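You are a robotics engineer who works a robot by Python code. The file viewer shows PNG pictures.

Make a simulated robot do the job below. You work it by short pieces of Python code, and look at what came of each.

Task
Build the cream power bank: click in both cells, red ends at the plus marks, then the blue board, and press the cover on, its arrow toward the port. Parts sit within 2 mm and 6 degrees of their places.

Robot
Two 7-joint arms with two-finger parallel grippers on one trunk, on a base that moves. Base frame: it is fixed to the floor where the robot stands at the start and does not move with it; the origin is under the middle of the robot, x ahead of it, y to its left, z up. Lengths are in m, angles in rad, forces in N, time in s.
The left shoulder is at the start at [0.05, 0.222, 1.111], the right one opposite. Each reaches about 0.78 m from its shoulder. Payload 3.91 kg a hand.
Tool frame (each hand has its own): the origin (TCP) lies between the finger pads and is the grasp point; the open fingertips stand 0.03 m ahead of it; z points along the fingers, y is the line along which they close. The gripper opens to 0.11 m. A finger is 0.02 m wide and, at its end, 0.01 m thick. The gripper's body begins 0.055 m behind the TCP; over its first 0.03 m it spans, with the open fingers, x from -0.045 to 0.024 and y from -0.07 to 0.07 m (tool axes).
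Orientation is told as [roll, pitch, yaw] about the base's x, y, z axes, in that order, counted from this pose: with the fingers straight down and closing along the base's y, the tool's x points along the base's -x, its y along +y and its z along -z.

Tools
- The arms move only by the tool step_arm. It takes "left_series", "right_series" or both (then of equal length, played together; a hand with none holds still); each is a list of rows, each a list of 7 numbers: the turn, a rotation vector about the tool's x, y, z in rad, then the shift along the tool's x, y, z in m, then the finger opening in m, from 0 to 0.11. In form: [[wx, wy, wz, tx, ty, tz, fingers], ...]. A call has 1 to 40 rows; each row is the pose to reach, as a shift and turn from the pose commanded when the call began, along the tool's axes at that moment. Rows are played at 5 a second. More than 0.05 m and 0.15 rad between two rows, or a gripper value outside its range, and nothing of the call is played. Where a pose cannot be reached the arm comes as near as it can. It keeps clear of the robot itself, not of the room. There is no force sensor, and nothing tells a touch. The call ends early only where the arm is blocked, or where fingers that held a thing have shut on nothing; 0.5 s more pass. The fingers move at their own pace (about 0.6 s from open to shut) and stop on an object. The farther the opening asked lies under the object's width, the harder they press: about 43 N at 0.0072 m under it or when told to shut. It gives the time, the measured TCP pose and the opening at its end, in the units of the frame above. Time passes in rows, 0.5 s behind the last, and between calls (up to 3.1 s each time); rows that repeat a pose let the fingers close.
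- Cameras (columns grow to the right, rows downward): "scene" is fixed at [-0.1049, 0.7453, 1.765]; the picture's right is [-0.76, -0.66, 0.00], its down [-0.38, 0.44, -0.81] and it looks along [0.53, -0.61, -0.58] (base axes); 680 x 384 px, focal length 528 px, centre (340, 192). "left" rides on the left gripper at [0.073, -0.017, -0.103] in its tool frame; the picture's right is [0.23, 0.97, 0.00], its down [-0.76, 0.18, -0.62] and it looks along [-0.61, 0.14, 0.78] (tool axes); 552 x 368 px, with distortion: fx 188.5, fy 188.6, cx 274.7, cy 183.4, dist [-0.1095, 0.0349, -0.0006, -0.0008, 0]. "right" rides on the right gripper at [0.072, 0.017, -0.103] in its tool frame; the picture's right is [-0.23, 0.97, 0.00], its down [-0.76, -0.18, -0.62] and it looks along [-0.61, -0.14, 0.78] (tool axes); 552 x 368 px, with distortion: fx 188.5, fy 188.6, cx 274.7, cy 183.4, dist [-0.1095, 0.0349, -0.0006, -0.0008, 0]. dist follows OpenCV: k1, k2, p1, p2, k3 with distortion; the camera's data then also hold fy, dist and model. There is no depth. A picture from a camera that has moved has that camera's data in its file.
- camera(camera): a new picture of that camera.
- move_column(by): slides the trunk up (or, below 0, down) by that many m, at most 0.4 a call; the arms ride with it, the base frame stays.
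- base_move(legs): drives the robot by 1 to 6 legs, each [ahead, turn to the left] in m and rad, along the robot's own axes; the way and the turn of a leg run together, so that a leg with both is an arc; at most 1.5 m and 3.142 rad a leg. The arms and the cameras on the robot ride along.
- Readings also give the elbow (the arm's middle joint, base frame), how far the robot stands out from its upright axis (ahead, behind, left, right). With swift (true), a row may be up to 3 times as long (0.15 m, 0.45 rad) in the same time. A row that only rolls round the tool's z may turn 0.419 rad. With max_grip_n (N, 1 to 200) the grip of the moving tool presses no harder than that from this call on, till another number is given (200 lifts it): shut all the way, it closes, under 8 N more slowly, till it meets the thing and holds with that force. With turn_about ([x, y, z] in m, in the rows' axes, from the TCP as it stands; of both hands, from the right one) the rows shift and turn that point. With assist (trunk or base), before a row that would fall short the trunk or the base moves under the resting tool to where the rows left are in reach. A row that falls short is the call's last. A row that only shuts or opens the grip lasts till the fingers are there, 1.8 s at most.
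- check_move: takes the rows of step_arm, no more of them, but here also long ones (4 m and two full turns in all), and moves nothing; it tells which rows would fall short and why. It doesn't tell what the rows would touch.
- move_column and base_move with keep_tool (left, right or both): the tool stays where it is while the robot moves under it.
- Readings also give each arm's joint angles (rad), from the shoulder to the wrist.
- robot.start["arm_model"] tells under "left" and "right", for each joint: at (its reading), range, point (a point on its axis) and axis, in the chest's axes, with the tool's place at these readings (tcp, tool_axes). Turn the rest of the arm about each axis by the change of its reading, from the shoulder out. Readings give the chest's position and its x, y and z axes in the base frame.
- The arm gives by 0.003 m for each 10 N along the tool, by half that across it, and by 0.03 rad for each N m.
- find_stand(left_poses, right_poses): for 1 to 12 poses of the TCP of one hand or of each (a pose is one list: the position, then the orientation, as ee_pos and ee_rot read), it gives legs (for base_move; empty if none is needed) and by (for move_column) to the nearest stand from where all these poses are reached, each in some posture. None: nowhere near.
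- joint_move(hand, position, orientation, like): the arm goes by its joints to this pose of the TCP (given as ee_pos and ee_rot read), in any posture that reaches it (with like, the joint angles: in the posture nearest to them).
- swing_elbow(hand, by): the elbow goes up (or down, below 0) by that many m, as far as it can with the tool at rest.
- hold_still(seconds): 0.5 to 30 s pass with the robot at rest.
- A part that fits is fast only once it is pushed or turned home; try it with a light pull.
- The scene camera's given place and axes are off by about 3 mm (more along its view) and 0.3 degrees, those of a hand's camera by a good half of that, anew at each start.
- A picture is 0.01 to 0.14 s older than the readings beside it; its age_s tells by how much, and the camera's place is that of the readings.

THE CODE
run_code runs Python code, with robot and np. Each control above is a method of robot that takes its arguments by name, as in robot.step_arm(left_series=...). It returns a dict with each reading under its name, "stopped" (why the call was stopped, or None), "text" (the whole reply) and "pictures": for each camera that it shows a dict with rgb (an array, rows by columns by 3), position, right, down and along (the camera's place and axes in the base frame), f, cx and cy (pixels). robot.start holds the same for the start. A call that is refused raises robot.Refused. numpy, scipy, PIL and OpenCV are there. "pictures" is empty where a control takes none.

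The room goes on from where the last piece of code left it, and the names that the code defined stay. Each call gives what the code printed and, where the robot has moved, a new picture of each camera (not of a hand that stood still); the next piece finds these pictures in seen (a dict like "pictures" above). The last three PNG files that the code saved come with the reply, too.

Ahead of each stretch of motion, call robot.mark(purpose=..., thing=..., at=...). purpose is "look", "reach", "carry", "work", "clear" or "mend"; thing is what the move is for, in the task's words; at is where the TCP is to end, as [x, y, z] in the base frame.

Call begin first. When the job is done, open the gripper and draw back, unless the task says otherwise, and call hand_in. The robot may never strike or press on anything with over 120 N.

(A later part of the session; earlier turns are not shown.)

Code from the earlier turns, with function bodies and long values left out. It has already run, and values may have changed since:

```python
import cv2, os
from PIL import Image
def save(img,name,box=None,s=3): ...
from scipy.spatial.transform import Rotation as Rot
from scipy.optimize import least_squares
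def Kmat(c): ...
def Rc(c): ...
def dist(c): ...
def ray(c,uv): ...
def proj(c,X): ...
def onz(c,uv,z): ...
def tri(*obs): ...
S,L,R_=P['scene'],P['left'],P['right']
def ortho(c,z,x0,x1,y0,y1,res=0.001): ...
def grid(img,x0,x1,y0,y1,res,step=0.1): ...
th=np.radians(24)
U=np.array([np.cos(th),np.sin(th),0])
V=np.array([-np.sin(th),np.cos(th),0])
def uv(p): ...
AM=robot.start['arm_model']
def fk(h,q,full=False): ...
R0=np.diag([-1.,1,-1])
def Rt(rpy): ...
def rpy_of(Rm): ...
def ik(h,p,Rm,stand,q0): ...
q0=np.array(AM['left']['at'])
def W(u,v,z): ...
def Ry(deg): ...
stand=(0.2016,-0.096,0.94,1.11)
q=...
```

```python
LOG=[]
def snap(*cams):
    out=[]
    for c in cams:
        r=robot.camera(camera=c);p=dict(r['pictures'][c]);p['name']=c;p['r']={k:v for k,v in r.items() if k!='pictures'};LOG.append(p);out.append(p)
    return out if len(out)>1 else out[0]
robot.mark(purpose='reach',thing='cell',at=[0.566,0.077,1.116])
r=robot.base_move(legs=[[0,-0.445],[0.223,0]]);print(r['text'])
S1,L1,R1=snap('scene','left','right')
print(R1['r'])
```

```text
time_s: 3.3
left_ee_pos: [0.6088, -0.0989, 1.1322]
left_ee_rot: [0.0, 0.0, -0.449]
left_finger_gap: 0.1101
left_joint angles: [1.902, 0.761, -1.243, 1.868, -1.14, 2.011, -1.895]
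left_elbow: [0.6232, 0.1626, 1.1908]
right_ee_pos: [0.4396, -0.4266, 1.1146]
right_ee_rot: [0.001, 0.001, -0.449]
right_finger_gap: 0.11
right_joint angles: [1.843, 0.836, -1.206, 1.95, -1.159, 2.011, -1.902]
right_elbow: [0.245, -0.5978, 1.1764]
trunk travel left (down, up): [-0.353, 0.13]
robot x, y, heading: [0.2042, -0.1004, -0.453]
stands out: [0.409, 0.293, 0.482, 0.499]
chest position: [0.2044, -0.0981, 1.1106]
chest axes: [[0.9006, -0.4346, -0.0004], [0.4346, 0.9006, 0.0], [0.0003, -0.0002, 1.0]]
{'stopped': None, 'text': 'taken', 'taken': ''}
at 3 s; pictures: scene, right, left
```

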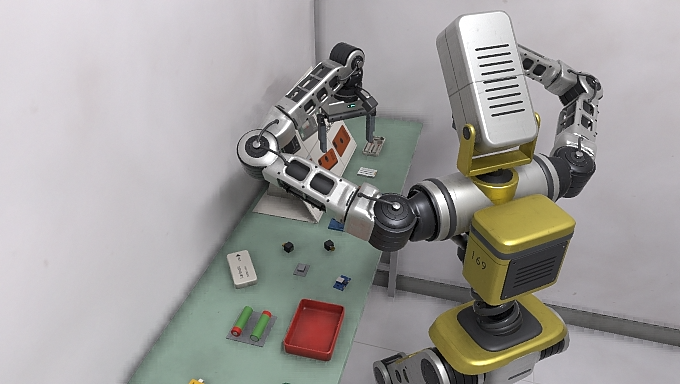

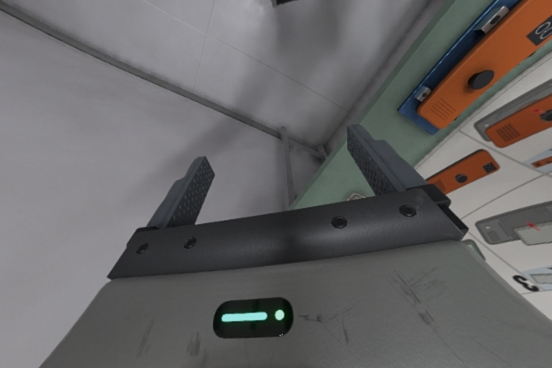

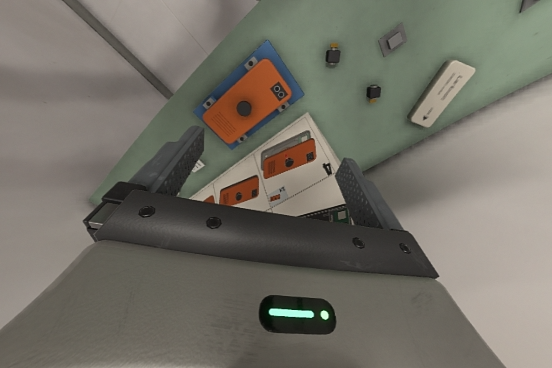

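```python
cp=np.array(r['chest position']);ca=np.array(r['chest axes'])
for px in [(374,366),(382,372),(430,331),(478,372)]:
  for yc in (0.12,0.16,0.2):
    d=ray(S1,px);t=(yc-(S1['position']-cp)@ca[1])/(d@ca[1]);X=S1['position']+t*d;print(px,((X-cp)@ca.T).round(3),X[2].round(3))
print(tri((L,(283,7)),(L,(283,7.01)))[0])
save(S1['rgb'],'a.png',(320,110,410,200),12)
save(S1['rgb'],'b.png',(340,260,600,384),5)
save(S1['rgb'],'c.png',(200,230,370,370),7)
```

```text
(374, 366) [ 0.257  0.12  -0.762] 0.349
(374, 366) [ 0.185  0.16  -0.65 ] 0.461
(374, 366) [ 0.114  0.2   -0.537] 0.573
(382, 372) [ 0.205  0.12  -0.726] 0.385
(382, 372) [ 0.138  0.16  -0.616] 0.494
(382, 372) [ 0.07   0.2   -0.507] 0.603
(430, 331) [ 0.005  0.12  -0.313] 0.798
(430, 331) [-0.047  0.16  -0.237] 0.874
(430, 331) [-0.098  0.2   -0.16 ] 0.951
(478, 372) [-0.165  0.12  -0.248] 0.863
(478, 372) [-0.203  0.16  -0.176] 0.934
(478, 372) [-0.241  0.2   -0.105] 1.006
[0.2897 0.1591 1.2339]
at 3 s; pictures: a.png, b.png, c.png
```

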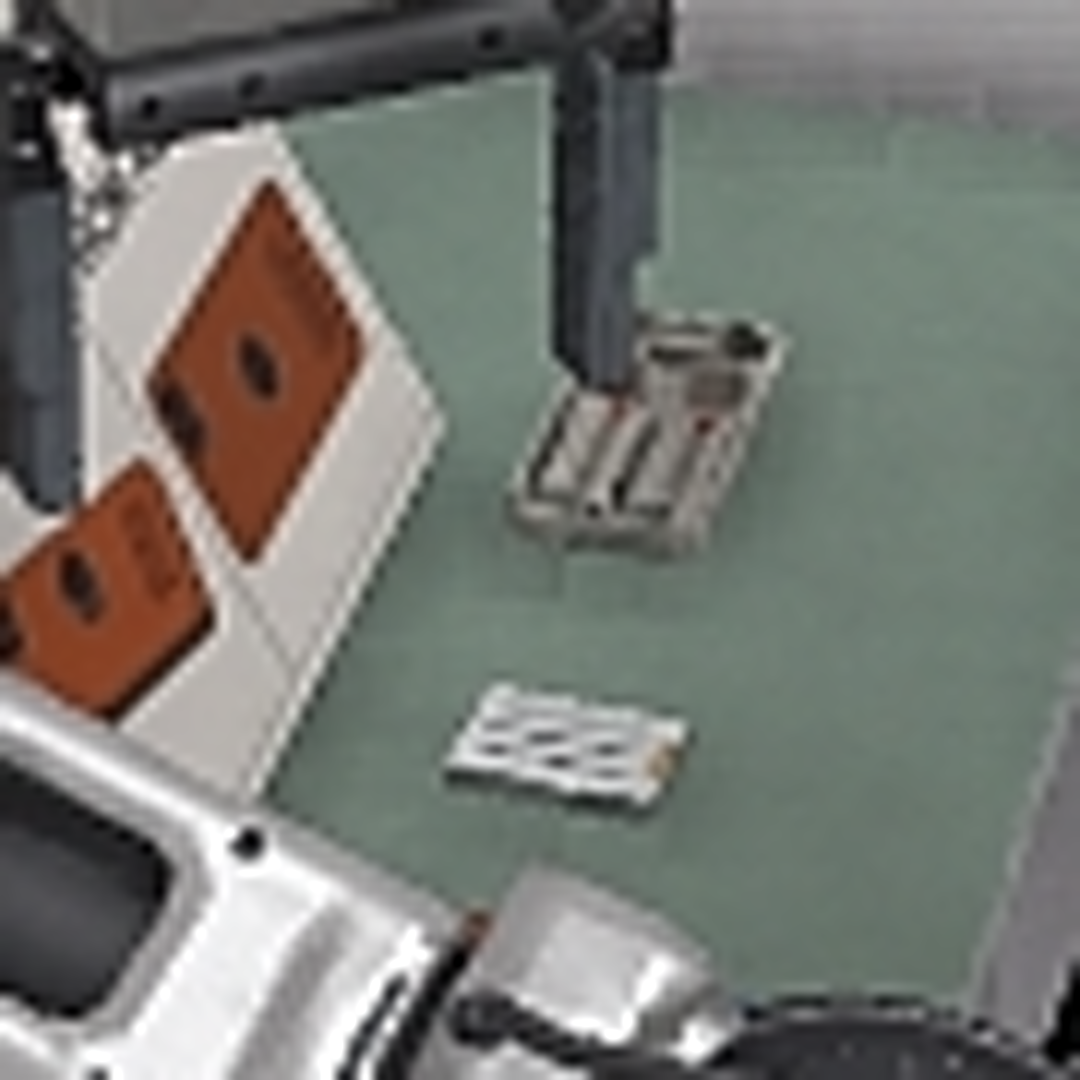

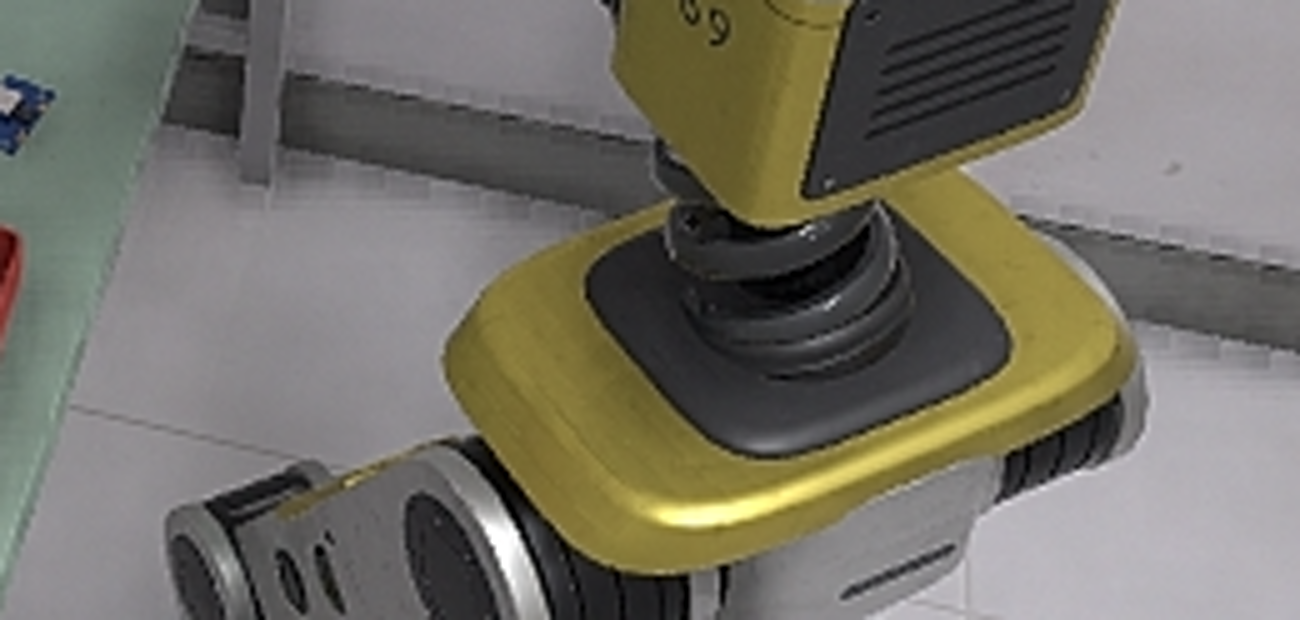

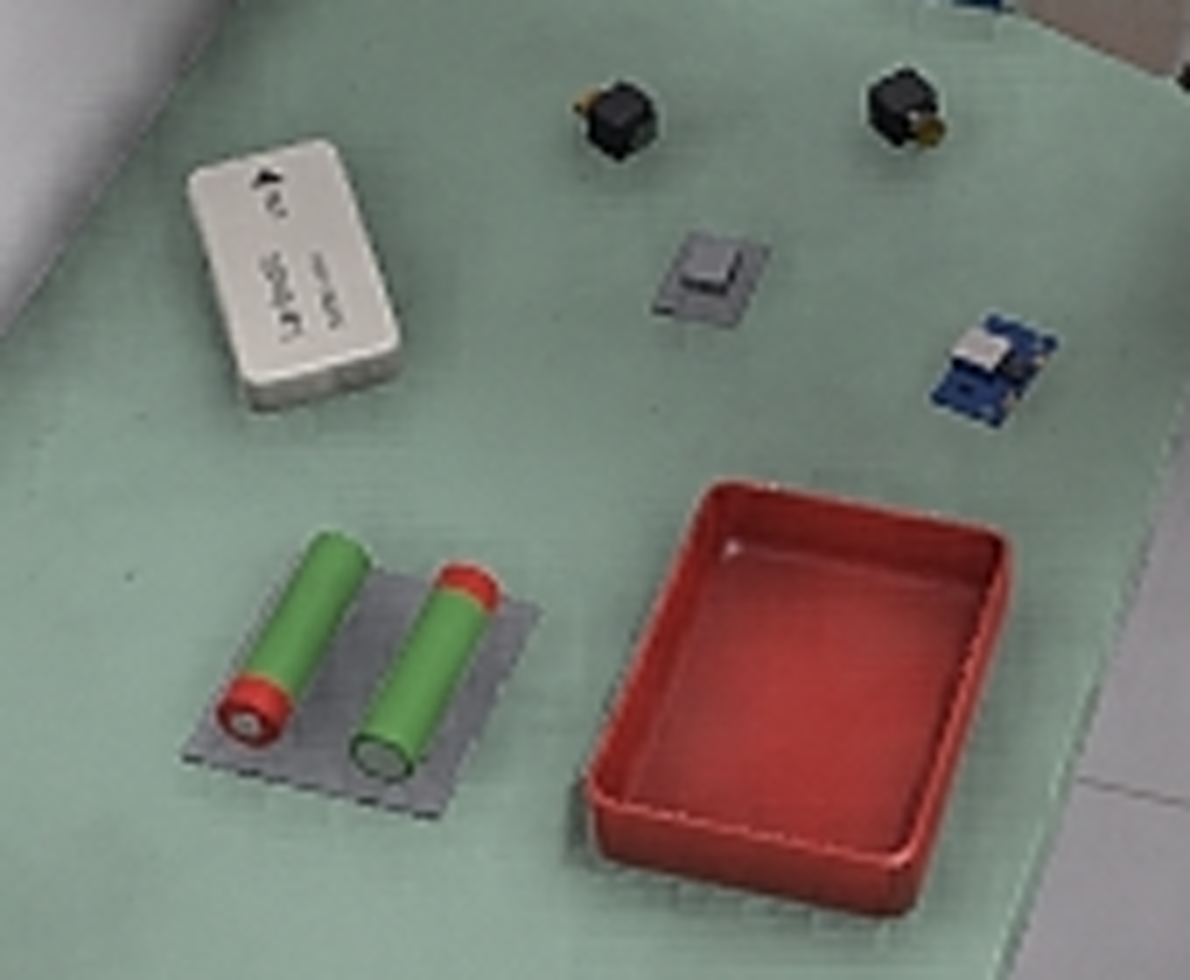

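```python
r=robot.base_move(legs=[[0,0.94+0.453]]);print(r['text'])
S2,L2,R2=snap('scene','left','right')
def orthoB(c,z,u0,u1,v0,v1,res):
    us=u1-res*np.arange(int(round((u1-u0)/res))); vs=v1-res*np.arange(int(round((v1-v0)/res)))
    UU,VV=np.meshgrid(us,vs,indexing='ij')
    pts=UU.reshape(-1,1)*U+VV.reshape(-1,1)*V+[0,0,z]
    p=proj(c,pts); q=(pts-c['position'])@Rc(c).T
    p[q[:,2]<0.01]=-10
    p=p.reshape(UU.shape+(2,)).astype(np.float32)
    return cv2.remap(np.ascontiguousarray(c['rgb']),p[...,0],p[...,1],cv2.INTER_CUBIC)
def og(c,z,b,res,step): return grid(orthoB(c,z,*b,res),*b,res,step)
b=(0.38,0.8,-0.25,0.2)
Image.fromarray(np.hstack([og(c,0.88,b,0.0008,0.05) for c in (S1,L2,R2)])).save('a.png')
```

```text
time_s: 7.2
left_ee_pos: [0.2732, 0.2986, 1.1318]
left_ee_rot: [0.0, 0.002, 0.951]
left_finger_gap: 0.1101
left_joint angles: [1.902, 0.759, -1.243, 1.866, -1.141, 2.011, -1.895]
left_elbow: [0.022, 0.3569, 1.1907]
right_ee_pos: [0.5665, 0.0764, 1.114]
right_ee_rot: [0.0, 0.0, 0.952]
right_finger_gap: 0.11
right_joint angles: [1.843, 0.836, -1.204, 1.95, -1.157, 2.011, -1.901]
right_elbow: [0.6992, -0.1441, 1.1776]
trunk travel left (down, up): [-0.353, 0.13]
robot x, y, heading: [0.206, -0.097, 0.948]
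stands out: [0.409, 0.293, 0.481, 0.499]
chest position: [0.2044, -0.0981, 1.1107]
chest axes: [[0.5815, 0.8135, 0.0], [-0.8135, 0.5815, 0.0001], [0.0001, -0.0001, 1.0]]
at 7 s; pictures: scene, right, left, a.png
```

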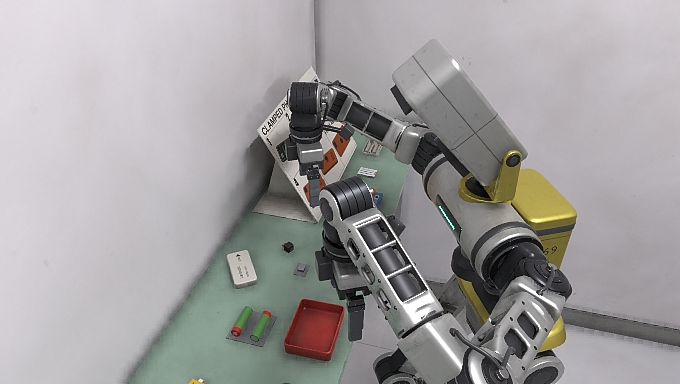

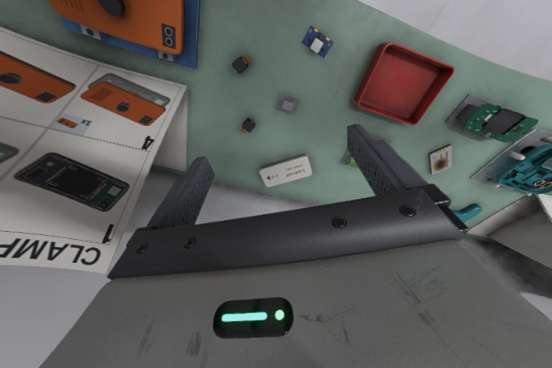

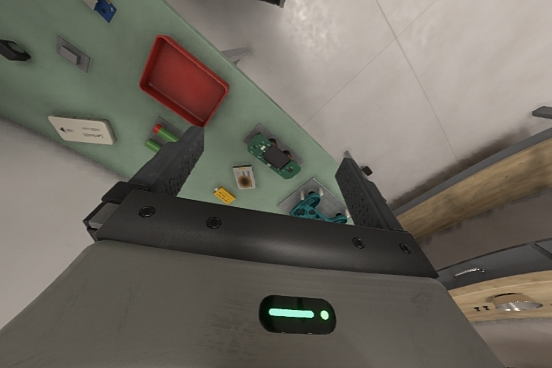

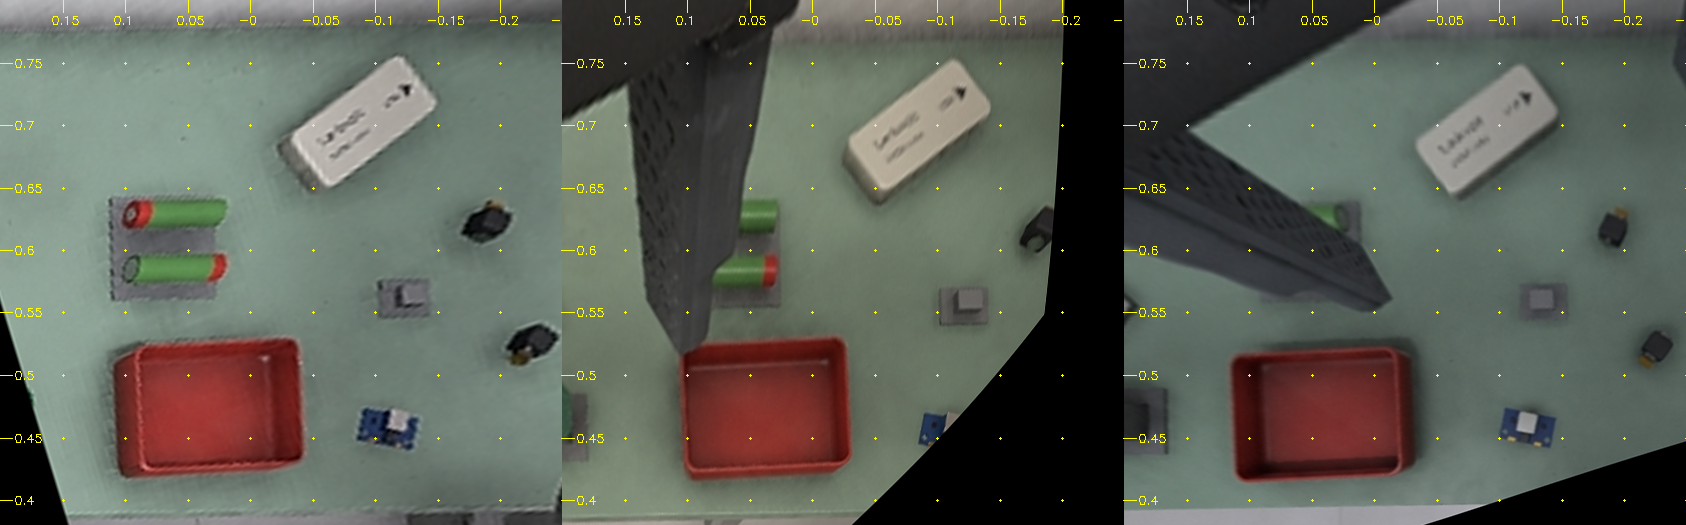

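```python
from scipy.interpolate import CubicSpline, PchipInterpolator
CMD={'p':np.array(r['right_ee_pos']),'R':Rt(r['right_ee_rot']),'g':0.11}
# average of the earlier readings in the chest frame gives the commanded pose
CMD['R']=Rt([0,0,0.9505]);CMD['p']=np.array([0.5668,0.0775,1.1148])
CMD['yaw']=np.degrees(0.9505-th)+360;CMD['tilt']=np.zeros(2)
HIST=[]
def Rof(yaw,tilt): return Rot.from_rotvec(U*tilt[0]+V*tilt[1]).as_matrix()@Ry(yaw)
def cur(): p=CMD['p']; return np.array([p@U,p@V,p[2],CMD['yaw'],CMD['g'],*CMD['tilt']])
def plan(wps,vmax=0.045,wmax=0.14,nmin=2,ramp=2.5):
    # waypoints: (u,v,z,yaw deg,gap[,tilt about u, tilt about v])
    pts=[cur()]
    for w in wps:
        w=list(w)+list(pts[-1][len(w):]);pts.append(np.array([pts[-1][i] if a is None else a for i,a in enumerate(w)],float))
    pts=np.array(pts)
    def cost(d): return np.maximum(np.maximum(np.linalg.norm(d[:,:3],axis=1)/vmax,np.sqrt(np.radians(d[:,3])**2+d[:,5]**2+d[:,6]**2)/wmax),np.abs(d[:,4])/0.05+1e-9)
    s=np.r_[0,np.cumsum(cost(np.diff(pts,axis=0)))]
    f=PchipInterpolator(s,pts);ss=np.linspace(0,s[-1],800);D=f(ss);a=np.r_[0,np.cumsum(cost(np.diff(D,axis=0)))]
    n=nmin
    while True:
        k=np.arange(n)+0.5;w=np.minimum(1,np.minimum(k,n-k)/ramp)
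        if w.sum()>=a[-1]: break
        n+=1
    t=np.cumsum(w)/w.sum()*a[-1]
    out=f(np.interp(t,a,ss));out[-1]=pts[-1];return out
def rows_of(path):
    rows=[]
    for w in path:
        Rm=Rof(w[3],w[5:7]);p=W(*w[:3])
        rows.append([*map(float,Rot.from_matrix(CMD['R'].T@Rm).as_rotvec()),*map(float,CMD['R'].T@(p-CMD['p'])),float(np.clip(w[4],0,0.11))])
    return rows
def play(path,**kw):
    global r
    r=robot.step_arm(right_series=rows_of(path),**kw)
    w=path[-1];CMD.update(p=W(*w[:3]),R=Rof(w[3],w[5:7]),g=w[4],yaw=w[3],tilt=np.array(w[5:7]))
    m=np.array(r['right_ee_pos']);e=m-CMD['p'];er=Rot.from_matrix(Rt(r['right_ee_rot'])@CMD['R'].T).as_rotvec()
    HIST.append((cur(),e,er))
    print('t',r['time_s'],'stopped',r['stopped'],'cmd',cur().round(4),'err mm uvz',(np.array([e@U,e@V,e[2]])*1e3).round(1),'rot mrad',(np.array([er@U,er@V,er[2]])*1e3).round(1),'gap',r['right_finger_gap'],'q',r['right_joint angles'],'chest',r['chest position'])
    if r['stopped']: print(r['text'])
    return r
def check(path): print(robot.check_move(right_series=rows_of(path))['text'])
def hs():
    c=snap('right');c['cmd']=cur();c['cp']=CMD['p'].copy();c['cR']=CMD['R'].copy();c['mp']=np.array(r['right_ee_pos']);c['mR']=Rt(r['right_ee_rot']);c['gap']=r['right_finger_gap'];return c
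path=plan([(0.585,0.06,0.985,270,0.038)]);print(len(path));check(path)
robot.mark(purpose='reach',thing='cell',at=list(W(0.585,0.06,0.905)))
play(path);A1=hs()
save(A1['rgb'],'a.png',(130,20,430,240),5)
```

```text
18
every row is in reach
t 11.1 stopped None cmd [5.85e-01 6.00e-02 9.85e-01 2.70e+02 3.80e-02 0.00e+00 0.00e+00] err mm uvz [ 1.5 -1.4  1.1] rot mrad [-2.   0.  -1.1] gap 0.039 q [1.868, 0.192, -1.808, 1.279, -1.241, 1.494, -0.002] chest [0.2043, -0.098, 1.1105]
at 11 s; pictures: scene, right, a.png
```

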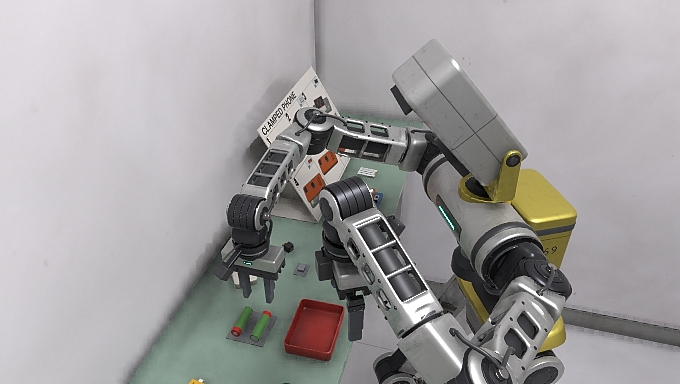

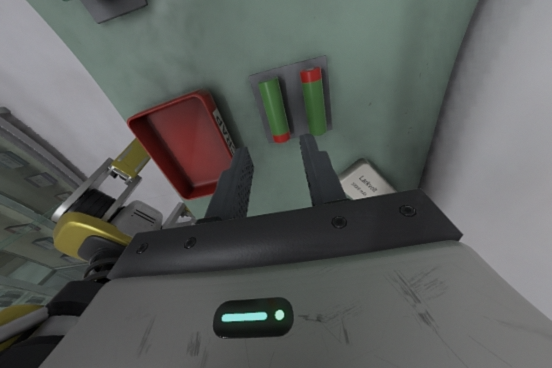

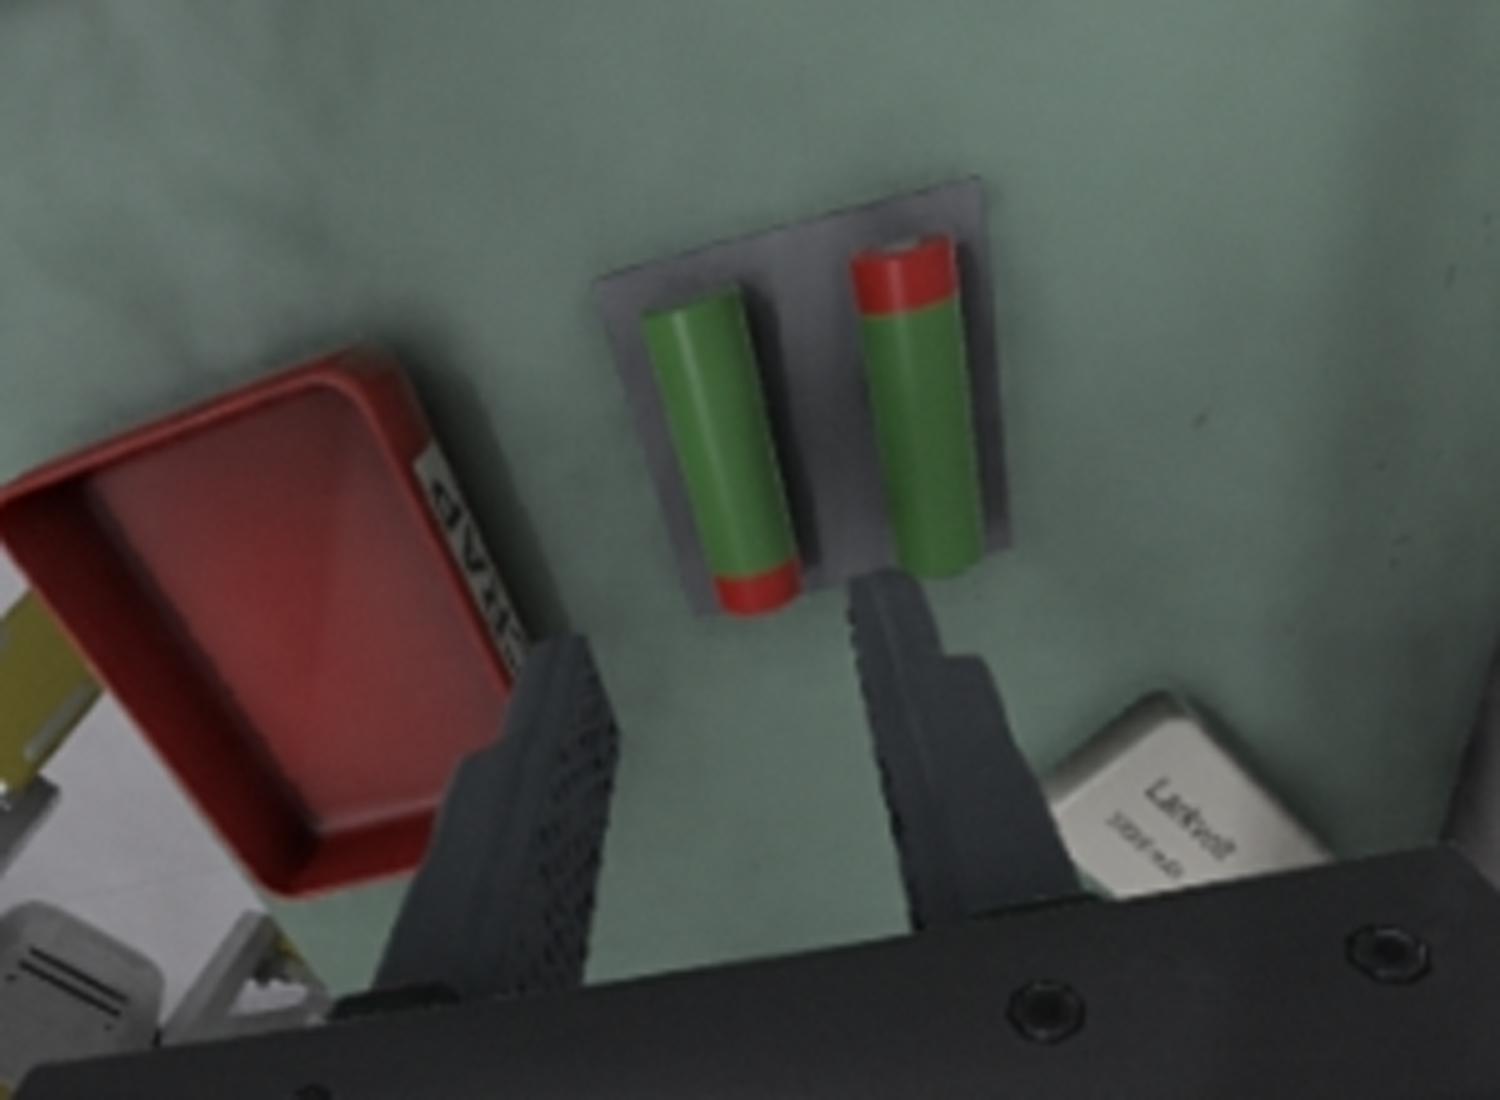

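```python
np.set_printoptions(suppress=True,linewidth=200)
def mount(c,p,Rm): return (Rm.T@(c['position']-p)).round(4),(Rc(c)@Rm).round(4).tolist()
print(mount(R_,np.array(robot.start['right_ee_pos']),Rt(robot.start['right_ee_rot'])))
print(mount(R1,np.array([0.4396, -0.4266, 1.1146]),Rt([0.001, 0.001, -0.449])))
print(mount(R2,np.array([0.5665, 0.0764, 1.114]),Rt([0,0,0.952])))
print(mount(A1,A1['mp'],A1['mR']));print(mount(A1,A1['cp'],A1['cR']))
for i in range(3): c=snap('right');print(c['position'],c['along'])
print(seen['right']['position'],r['pictures'].keys())
def T(*obs):
    X,e=tri(*obs);return np.round([X@U,X@V,X[2]],4),e
a=lambda x,y:(130+(x+.5)/5-.5,20+(y+.5)/5-.5)
s=lambda x,y:(200+(x+.5)/7-.5,230+(y+.5)/7-.5)
l=lambda x,y:((x+.5)/3-.5,50+(y+.5)/3-.5)
rr=lambda x,y:(260+(x+.5)/4-.5,20+(y+.5)/4-.5)
print(T((A1,a(595,282)),(S1,s(438,815)),(L,l(984,320))))
print(T((A1,a(980,177)),(S1,s(182,755))))
print(T((A1,a(698,618)),(S1,s(540,605)),(L,l(877,337)),(R_,rr(972,410))))
print(T((A1,a(1013,546)),(R_,rr(966,525)),(L,l(890,421))))
print('button',T((A1,a(902,243)),(S1,s(246,721))))
def B(c,z,b,res,step): return og(c,z,b,res,step)
Image.fromarray(np.hstack([og(c,0.88,(0.55,0.66,0.01,0.12),0.0002,0.01) for c in (A1,S1,L)])).save('a.png')
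```

```text
(array([ 0.0728,  0.0146, -0.1019]), [[-0.2255, 0.9742, -0.0025], [-0.763, -0.1783, -0.6213], [-0.6058, -0.1382, 0.7836]])
(array([ 0.0726,  0.017 , -0.1032]), [[-0.2292, 0.9734, 0.0005], [-0.7608, -0.1787, -0.6239], [-0.6072, -0.1434, 0.7816]])
(array([ 0.0735,  0.0164, -0.1044]), [[-0.2281, 0.9737, -0.0023], [-0.7608, -0.1797, -0.6235], [-0.6074, -0.1405, 0.7818]])
(array([ 0.0742,  0.0157, -0.1025]), [[-0.2256, 0.9743, -0.0], [-0.7613, -0.1763, -0.6241], [-0.6078, -0.1408, 0.7815]])
(array([ 0.073 ,  0.0174, -0.1035]), [[-0.2267, 0.974, -0.0005], [-0.7598, -0.1772, -0.6256], [-0.6092, -0.1414, 0.7803]])
[0.4962 0.3665 1.0885] [ 0.1186 -0.6141 -0.7803]
[0.4962 0.3665 1.0885] [ 0.1186 -0.6141 -0.7803]
[0.4962 0.3665 1.0885] [ 0.1186 -0.6141 -0.7803]
[0.4962 0.3665 1.0885] dict_keys([])
(array([0.5654, 0.1049, 0.8665]), [array([-1.6,  3.8]), array([-0.8,  1.9]), array([0.1, 1.1])])
(array([0.6458, 0.11  , 0.8766]), [array([-2.1,  1.5]), array([-1.1,  0.1])])
(array([0.5667, 0.0222, 0.8644]), [array([-1.8,  2.5]), array([-0.5,  2.6]), array([-0.3,  1.1]), array([-0.3,  1. ])])
(array([0.652 , 0.0251, 0.8619]), [array([-0.5,  0.7]), array([-0.8,  0.6]), array([ 0.8, -0.2])])
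button (array([0.6272, 0.1029, 0.8897]), [array([-2.4,  2.3]), array([-1.4,  0.3])])
at 11 s; pictures: a.png
```

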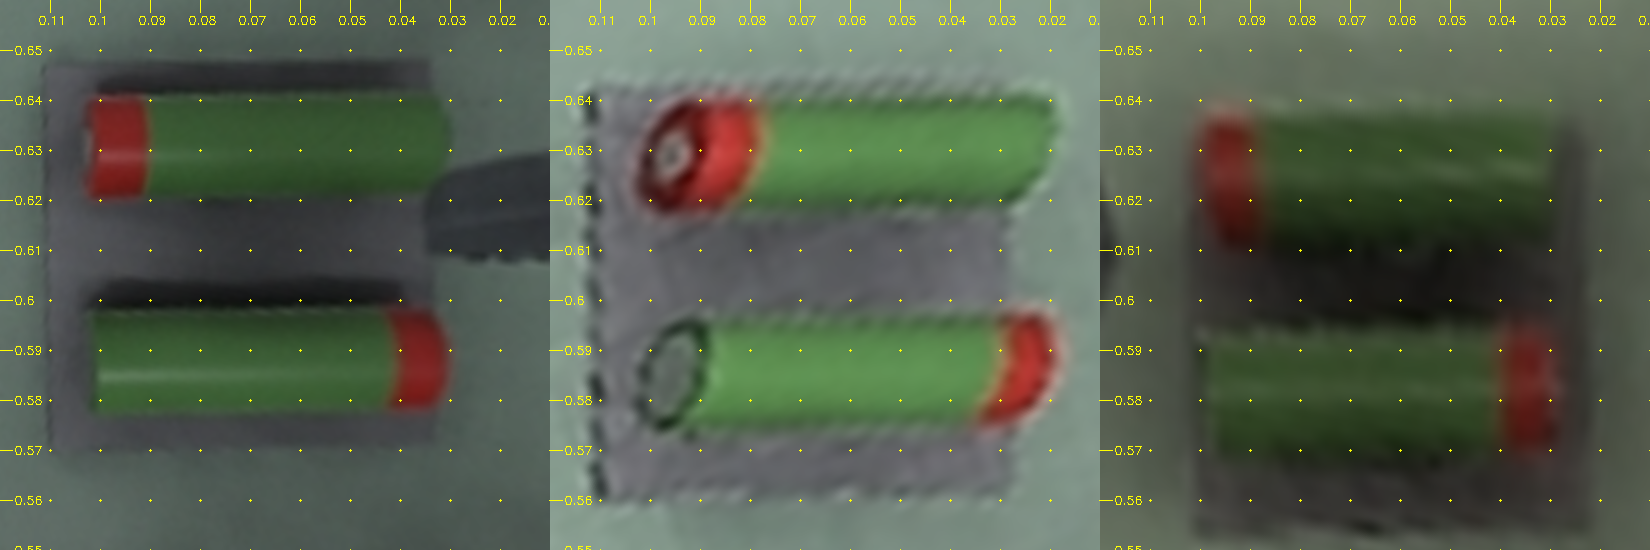

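```python
def crop(c,box,s,pts=None,lines=None,gamma=1.0,ticks=10):
    img=c['rgb'][box[1]:box[3],box[0]:box[2]].astype(float)/255
    img=(np.clip(img,0,1)**gamma*255).astype(np.uint8)
    img=cv2.resize(img,None,fx=s,fy=s,interpolation=cv2.INTER_CUBIC)
    f=lambda p:((p[0]-box[0]+.5)*s-.5,(p[1]-box[1]+.5)*s-.5)
    I=lambda p:tuple(int(round(x*16)) for x in f(p))
    if ticks:
        for x in range(-(-box[0]//ticks)*ticks,box[2],ticks):
            X=int(f((x,0))[0]);cv2.line(img,(X,0),(X,8),(255,255,0),1);cv2.putText(img,str(x),(X-12,20),0,0.4,(255,255,0),1)
        for y in range(-(-box[1]//ticks)*ticks,box[3],ticks):
            Y=int(f((0,y))[1]);cv2.line(img,(0,Y),(8,Y),(255,255,0),1);cv2.putText(img,str(y),(10,Y+4),0,0.4,(255,255,0),1)
    if pts is not None:
        for p in pts: cv2.circle(img,I(p),40,(0,255,255),-1,cv2.LINE_AA,4)
    if lines is not None:
        for ln in lines: cv2.polylines(img,[np.array([I(p) for p in ln],np.int32)],False,(0,255,255),1,cv2.LINE_AA,4)
    return img
def put(img,n): Image.fromarray(img).save(n)
def toolcam(c):
    d=dict(c);d['position']=np.array([0.0725,0.017,-0.103]);M=np.array([[-0.2275,0.9738,0],[-0.7610,-0.1778,-0.6239],[-0.6076,-0.1419,0.7815]])
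    d['right'],d['down'],d['along']=M;return d
def fingerlines(g):
    out=[]
    for sg in (1,-1):
        y=sg*g/2
        out.append([[.01,y,-.02],[.01,y,0],[.01,y,.03],[-.01,y,.03],[-.01,y,0],[-.01,y,-.02]])
        out.append([[.01,y,.03],[.01,y+sg*.01,.03],[.01,y+sg*.01,.01]])
    return out
put(crop(A1,(200,110,360,220),9,lines=[proj(toolcam(A1),x) for x in fingerlines(0.039)],gamma=.6),'a.png')
put(crop(R_,(140,110,440,240),5,lines=[proj(toolcam(A1),x) for x in fingerlines(0.11)],gamma=.6),'b.png')
```

```text
at 11 s; pictures: a.png, b.png
```

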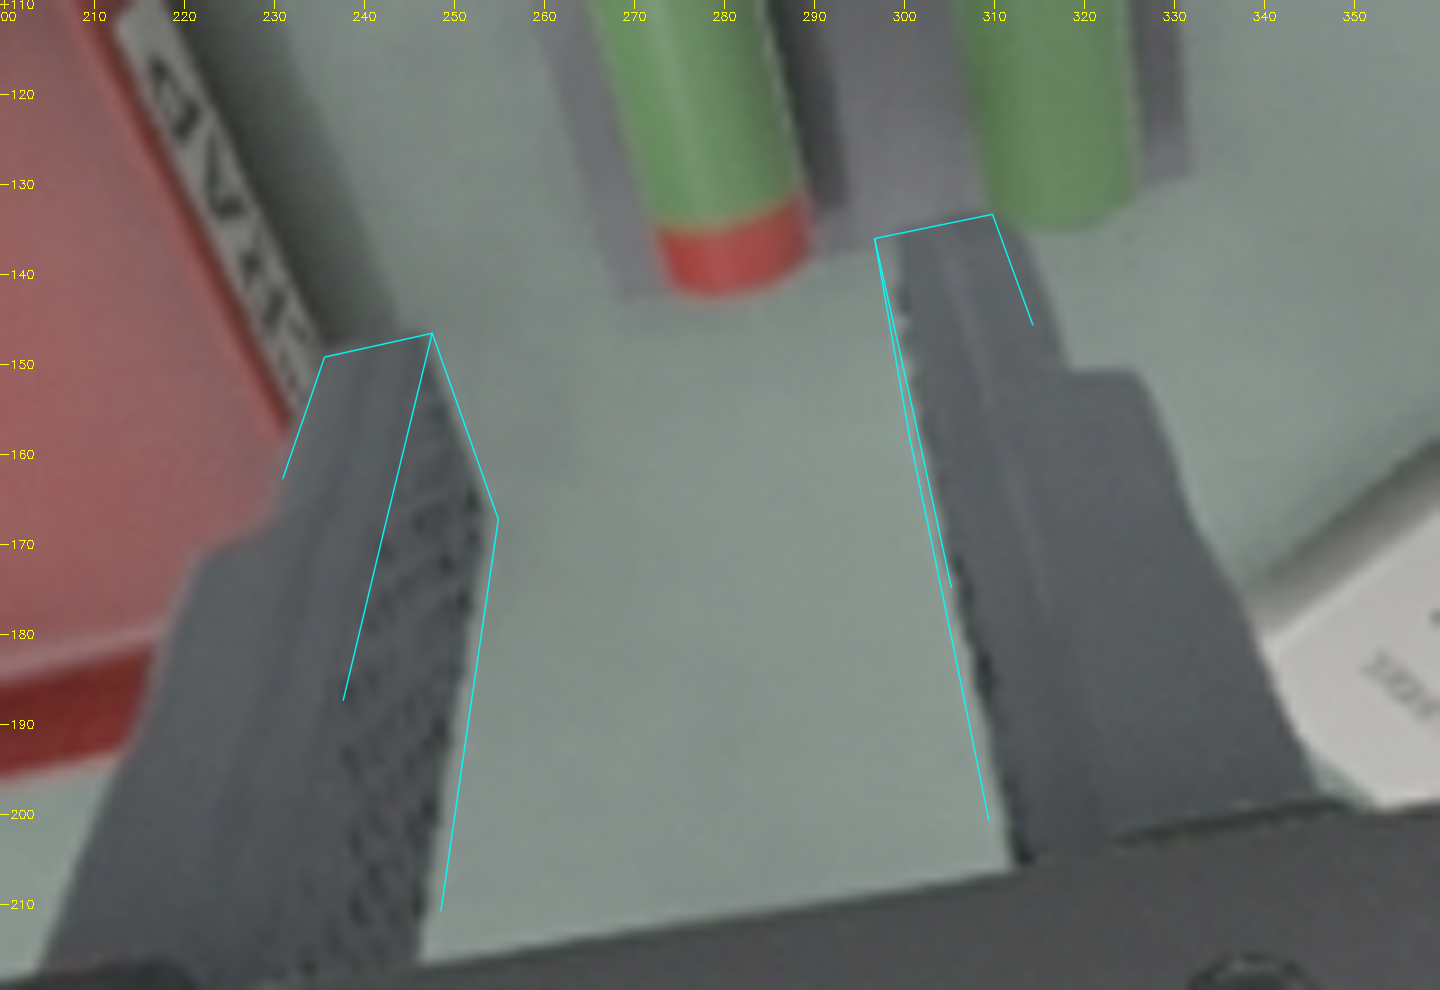

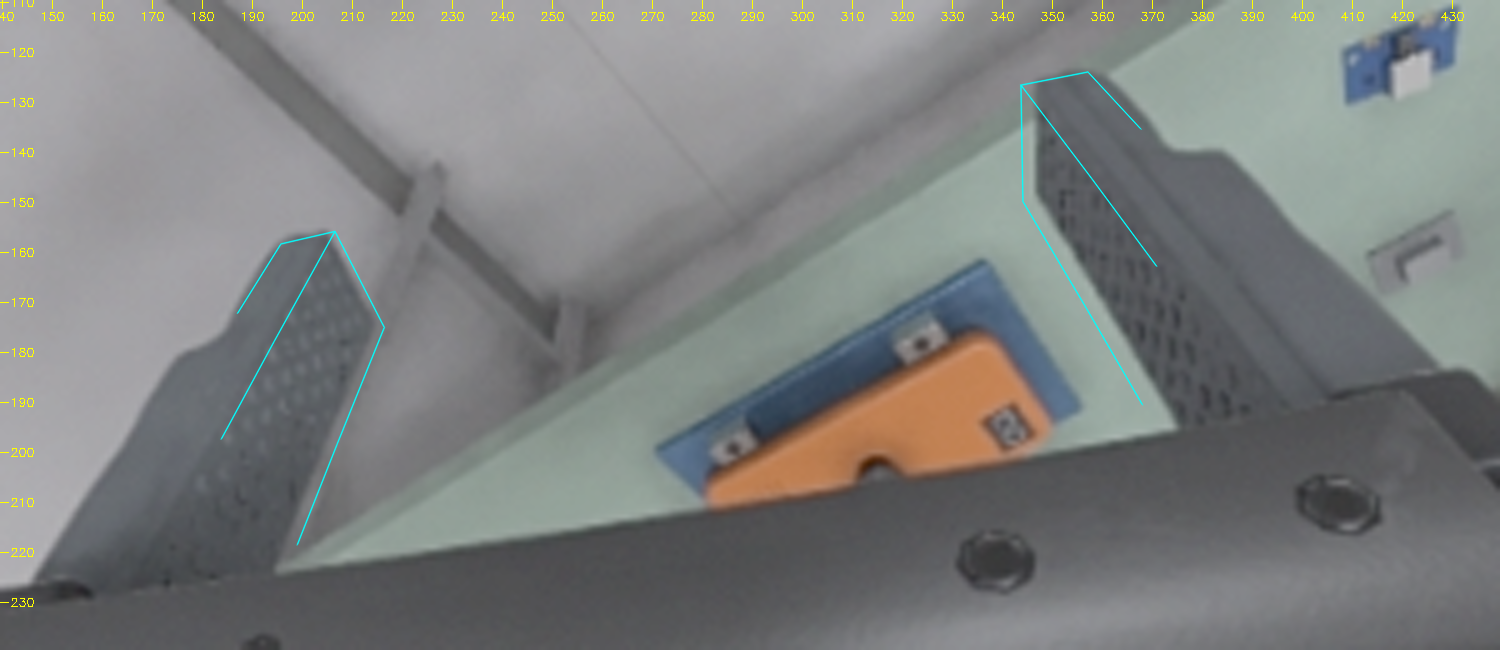

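```python
play(plan([(0.5873,0.0675,0.932,271.1,0.034)]));A2=hs()
print(mount(A2,A2['cp'],A2['cR']))
put(np.hstack([og(c,0.878,(0.55,0.66,0.01,0.12),0.00015,0.01) for c in (A1,A2)]),'a.png')
put(np.hstack([crop(A1,(235,40,345,190),6,gamma=.7),crop(A2,(225,50,365,200),6,gamma=.7)]),'b.png')
```

```text
t 12.5 stopped None cmd [  0.5873   0.0675   0.932  271.1      0.034    0.       0.    ] err mm uvz [-1.1 -0.6  1.5] rot mrad [-0.   1.   2.7] gap 0.0328 q [1.773, 0.171, -1.847, 1.265, -1.304, 1.405, -0.014] chest [0.2043, -0.098, 1.1105]
(array([ 0.0717,  0.0171, -0.1038]), [[-0.227, 0.9739, 0.0018], [-0.7637, -0.1768, -0.6209], [-0.6043, -0.1423, 0.7839]])
at 13 s; pictures: scene, right, a.png, b.png
```

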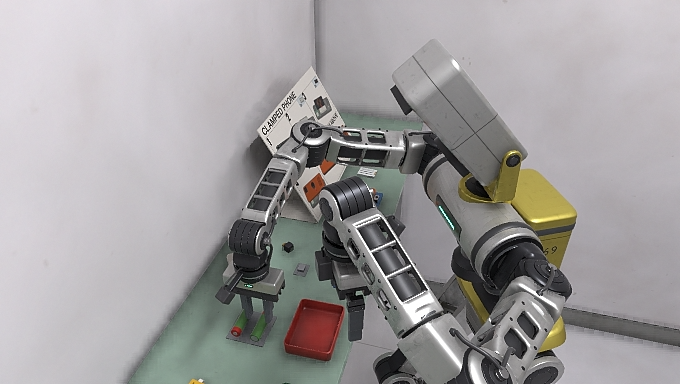

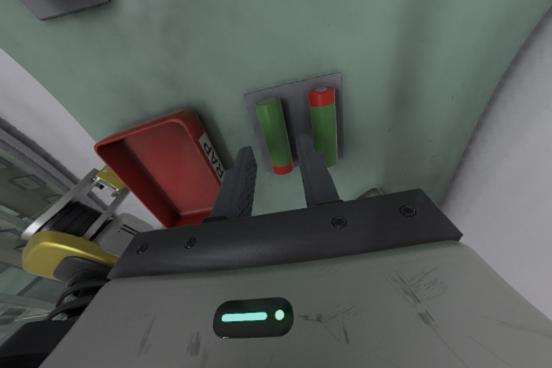

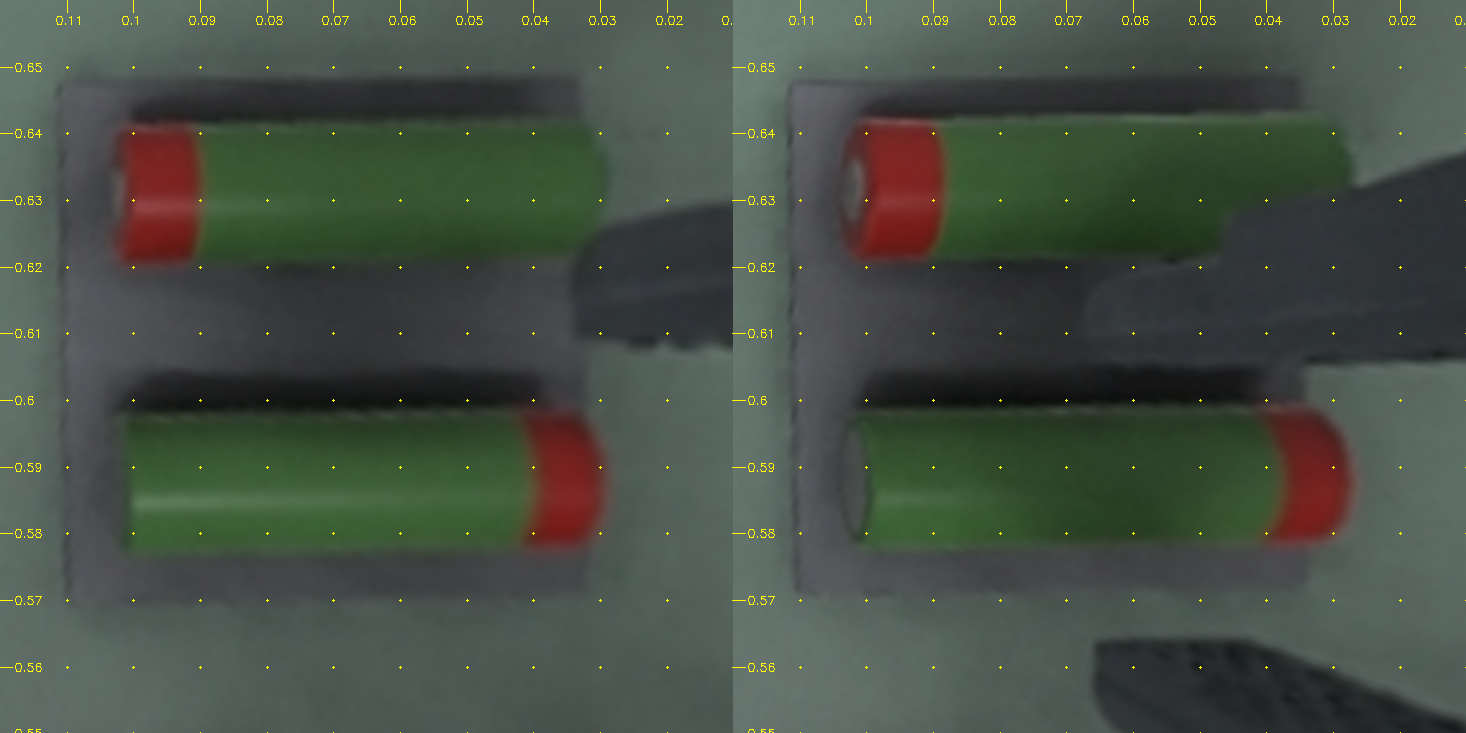

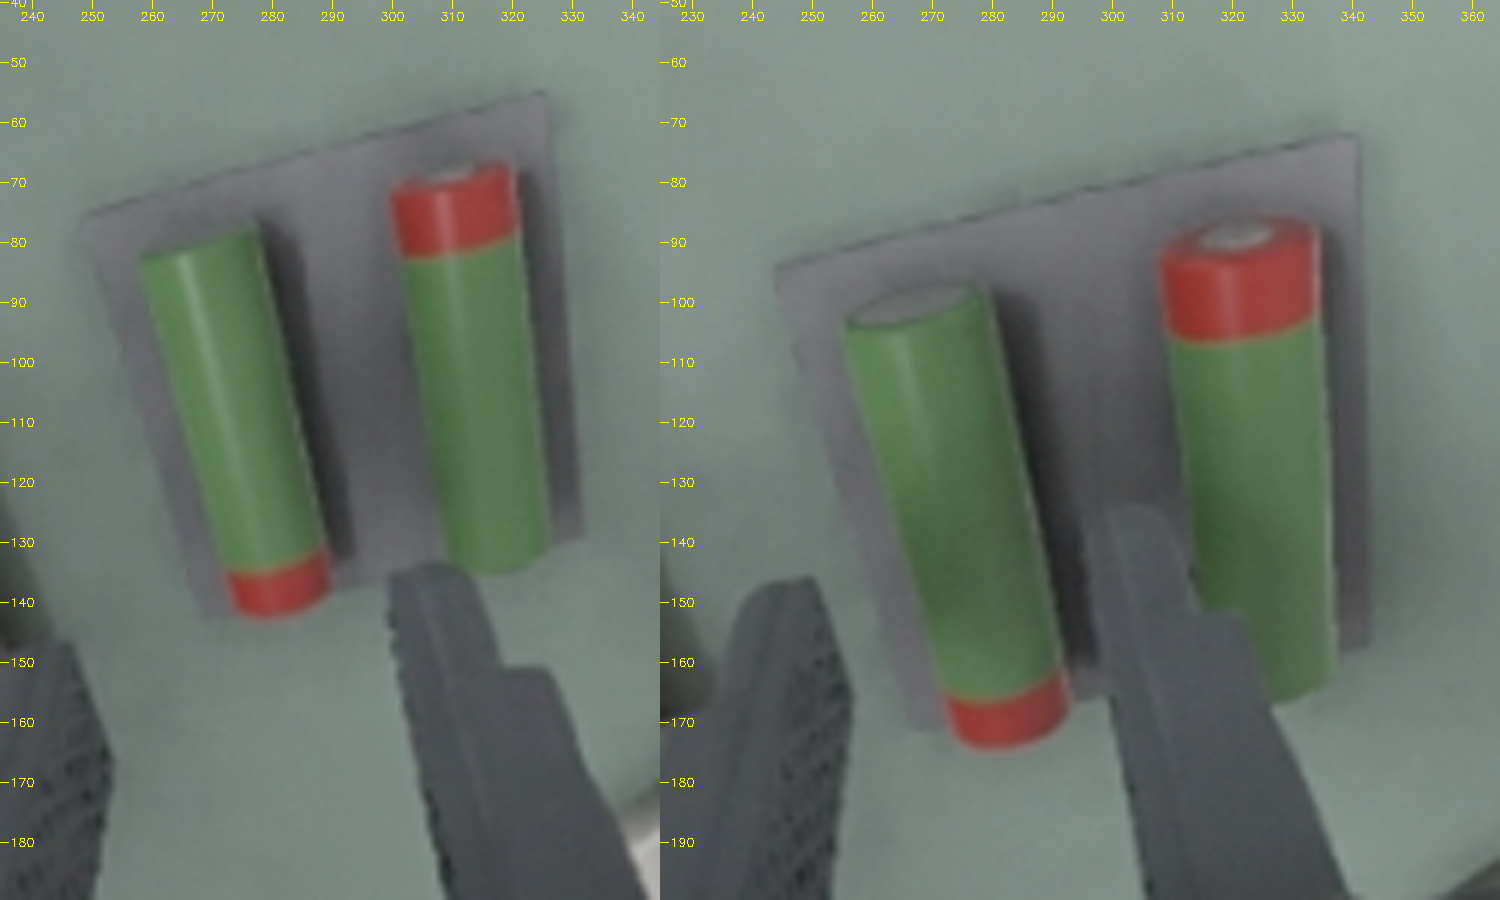

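```python
for p1,p2 in zip([(248.3,75.7),(325.8,54.8),(331.8,129.2),(268.8,143)],[(243.5,94),(341.2,71.5),(342.8,157.3),(267,171.7)]): print(T((A1,p1),(A2,p2)))
print(T((A1,(268.8,143)),(A2,(267,171.7)),(R_,rr(972,410))));print(T((A1,(331.8,129.2)),(A2,(342.8,157.3)),(R_,rr(966,525))))
def cyl(c,ctr,ax,Ln=0.069,rad=0.0105,band=0.0095):
    ax=ax/np.linalg.norm(ax);e1=np.cross(ax,[0.01,0.02,1]);e1/=np.linalg.norm(e1);e2=np.cross(ax,e1);t=np.linspace(0,2*np.pi,50)
    ring=rad*(np.outer(np.cos(t),e1)+np.outer(np.sin(t),e2))
    d=c['position']-ctr;d-=ax*(d@ax);D=np.linalg.norm(d);d/=D;n=np.cross(ax,d);cs=rad/D;sn=np.sqrt(1-cs*cs)
    out=[ctr+ax*Ln/2+ring,ctr-ax*Ln/2+ring]
    for sg in (1,-1): out.append(ctr+rad*(cs*d+sg*sn*n)+np.outer(np.linspace(-Ln/2,Ln/2,10),ax))
    return [proj(c,x) for x in out]
def dirB(deg): return U*np.cos(np.radians(deg))+V*np.sin(np.radians(deg))
put(np.hstack([crop(c,b,6,gamma=.7,lines=cyl(c,W(0.5885,0.0672,0.878),dirB(270.9))+cyl(c,W(0.6320,0.0677,0.878),dirB(270.9))) for c,b in ((A1,(235,40,345,190)),(A2,(225,50,365,200)))]),'b.png')
put(np.hstack([crop(c,b,12,gamma=.7,lines=cyl(c,W(0.5885,0.0672,0.878),dirB(270.9))+cyl(c,W(0.6320,0.0677,0.878),dirB(270.9))) for c,b in ((R_,(490,100,552,160)),(R2,(330,125,380,185)))]),'a.png')
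```

```text
(array([0.5674, 0.1075, 0.86  ]), [array([0.4, 0.1]), array([-0.5, -0.2])])
(array([0.6484, 0.1111, 0.8756]), [array([ 0.2, -0.2]), array([-0.2,  0.2])])
(array([0.6511, 0.0285, 0.868 ]), [array([ 0.3, -0.2]), array([-0.4,  0.2])])
(array([0.5703, 0.0276, 0.8688]), [array([ 0.1, -0. ]), array([-0.1, -0. ])])
(array([0.5687, 0.0242, 0.8619]), [array([-0.4,  0.1]), array([-0.6, -0.8]), array([-0.4,  0.7])])
(array([0.652 , 0.0259, 0.8624]), [array([ 0. , -0.1]), array([-1. , -0.6]), array([-0.1,  0.6])])
at 13 s; pictures: b.png, a.png
```

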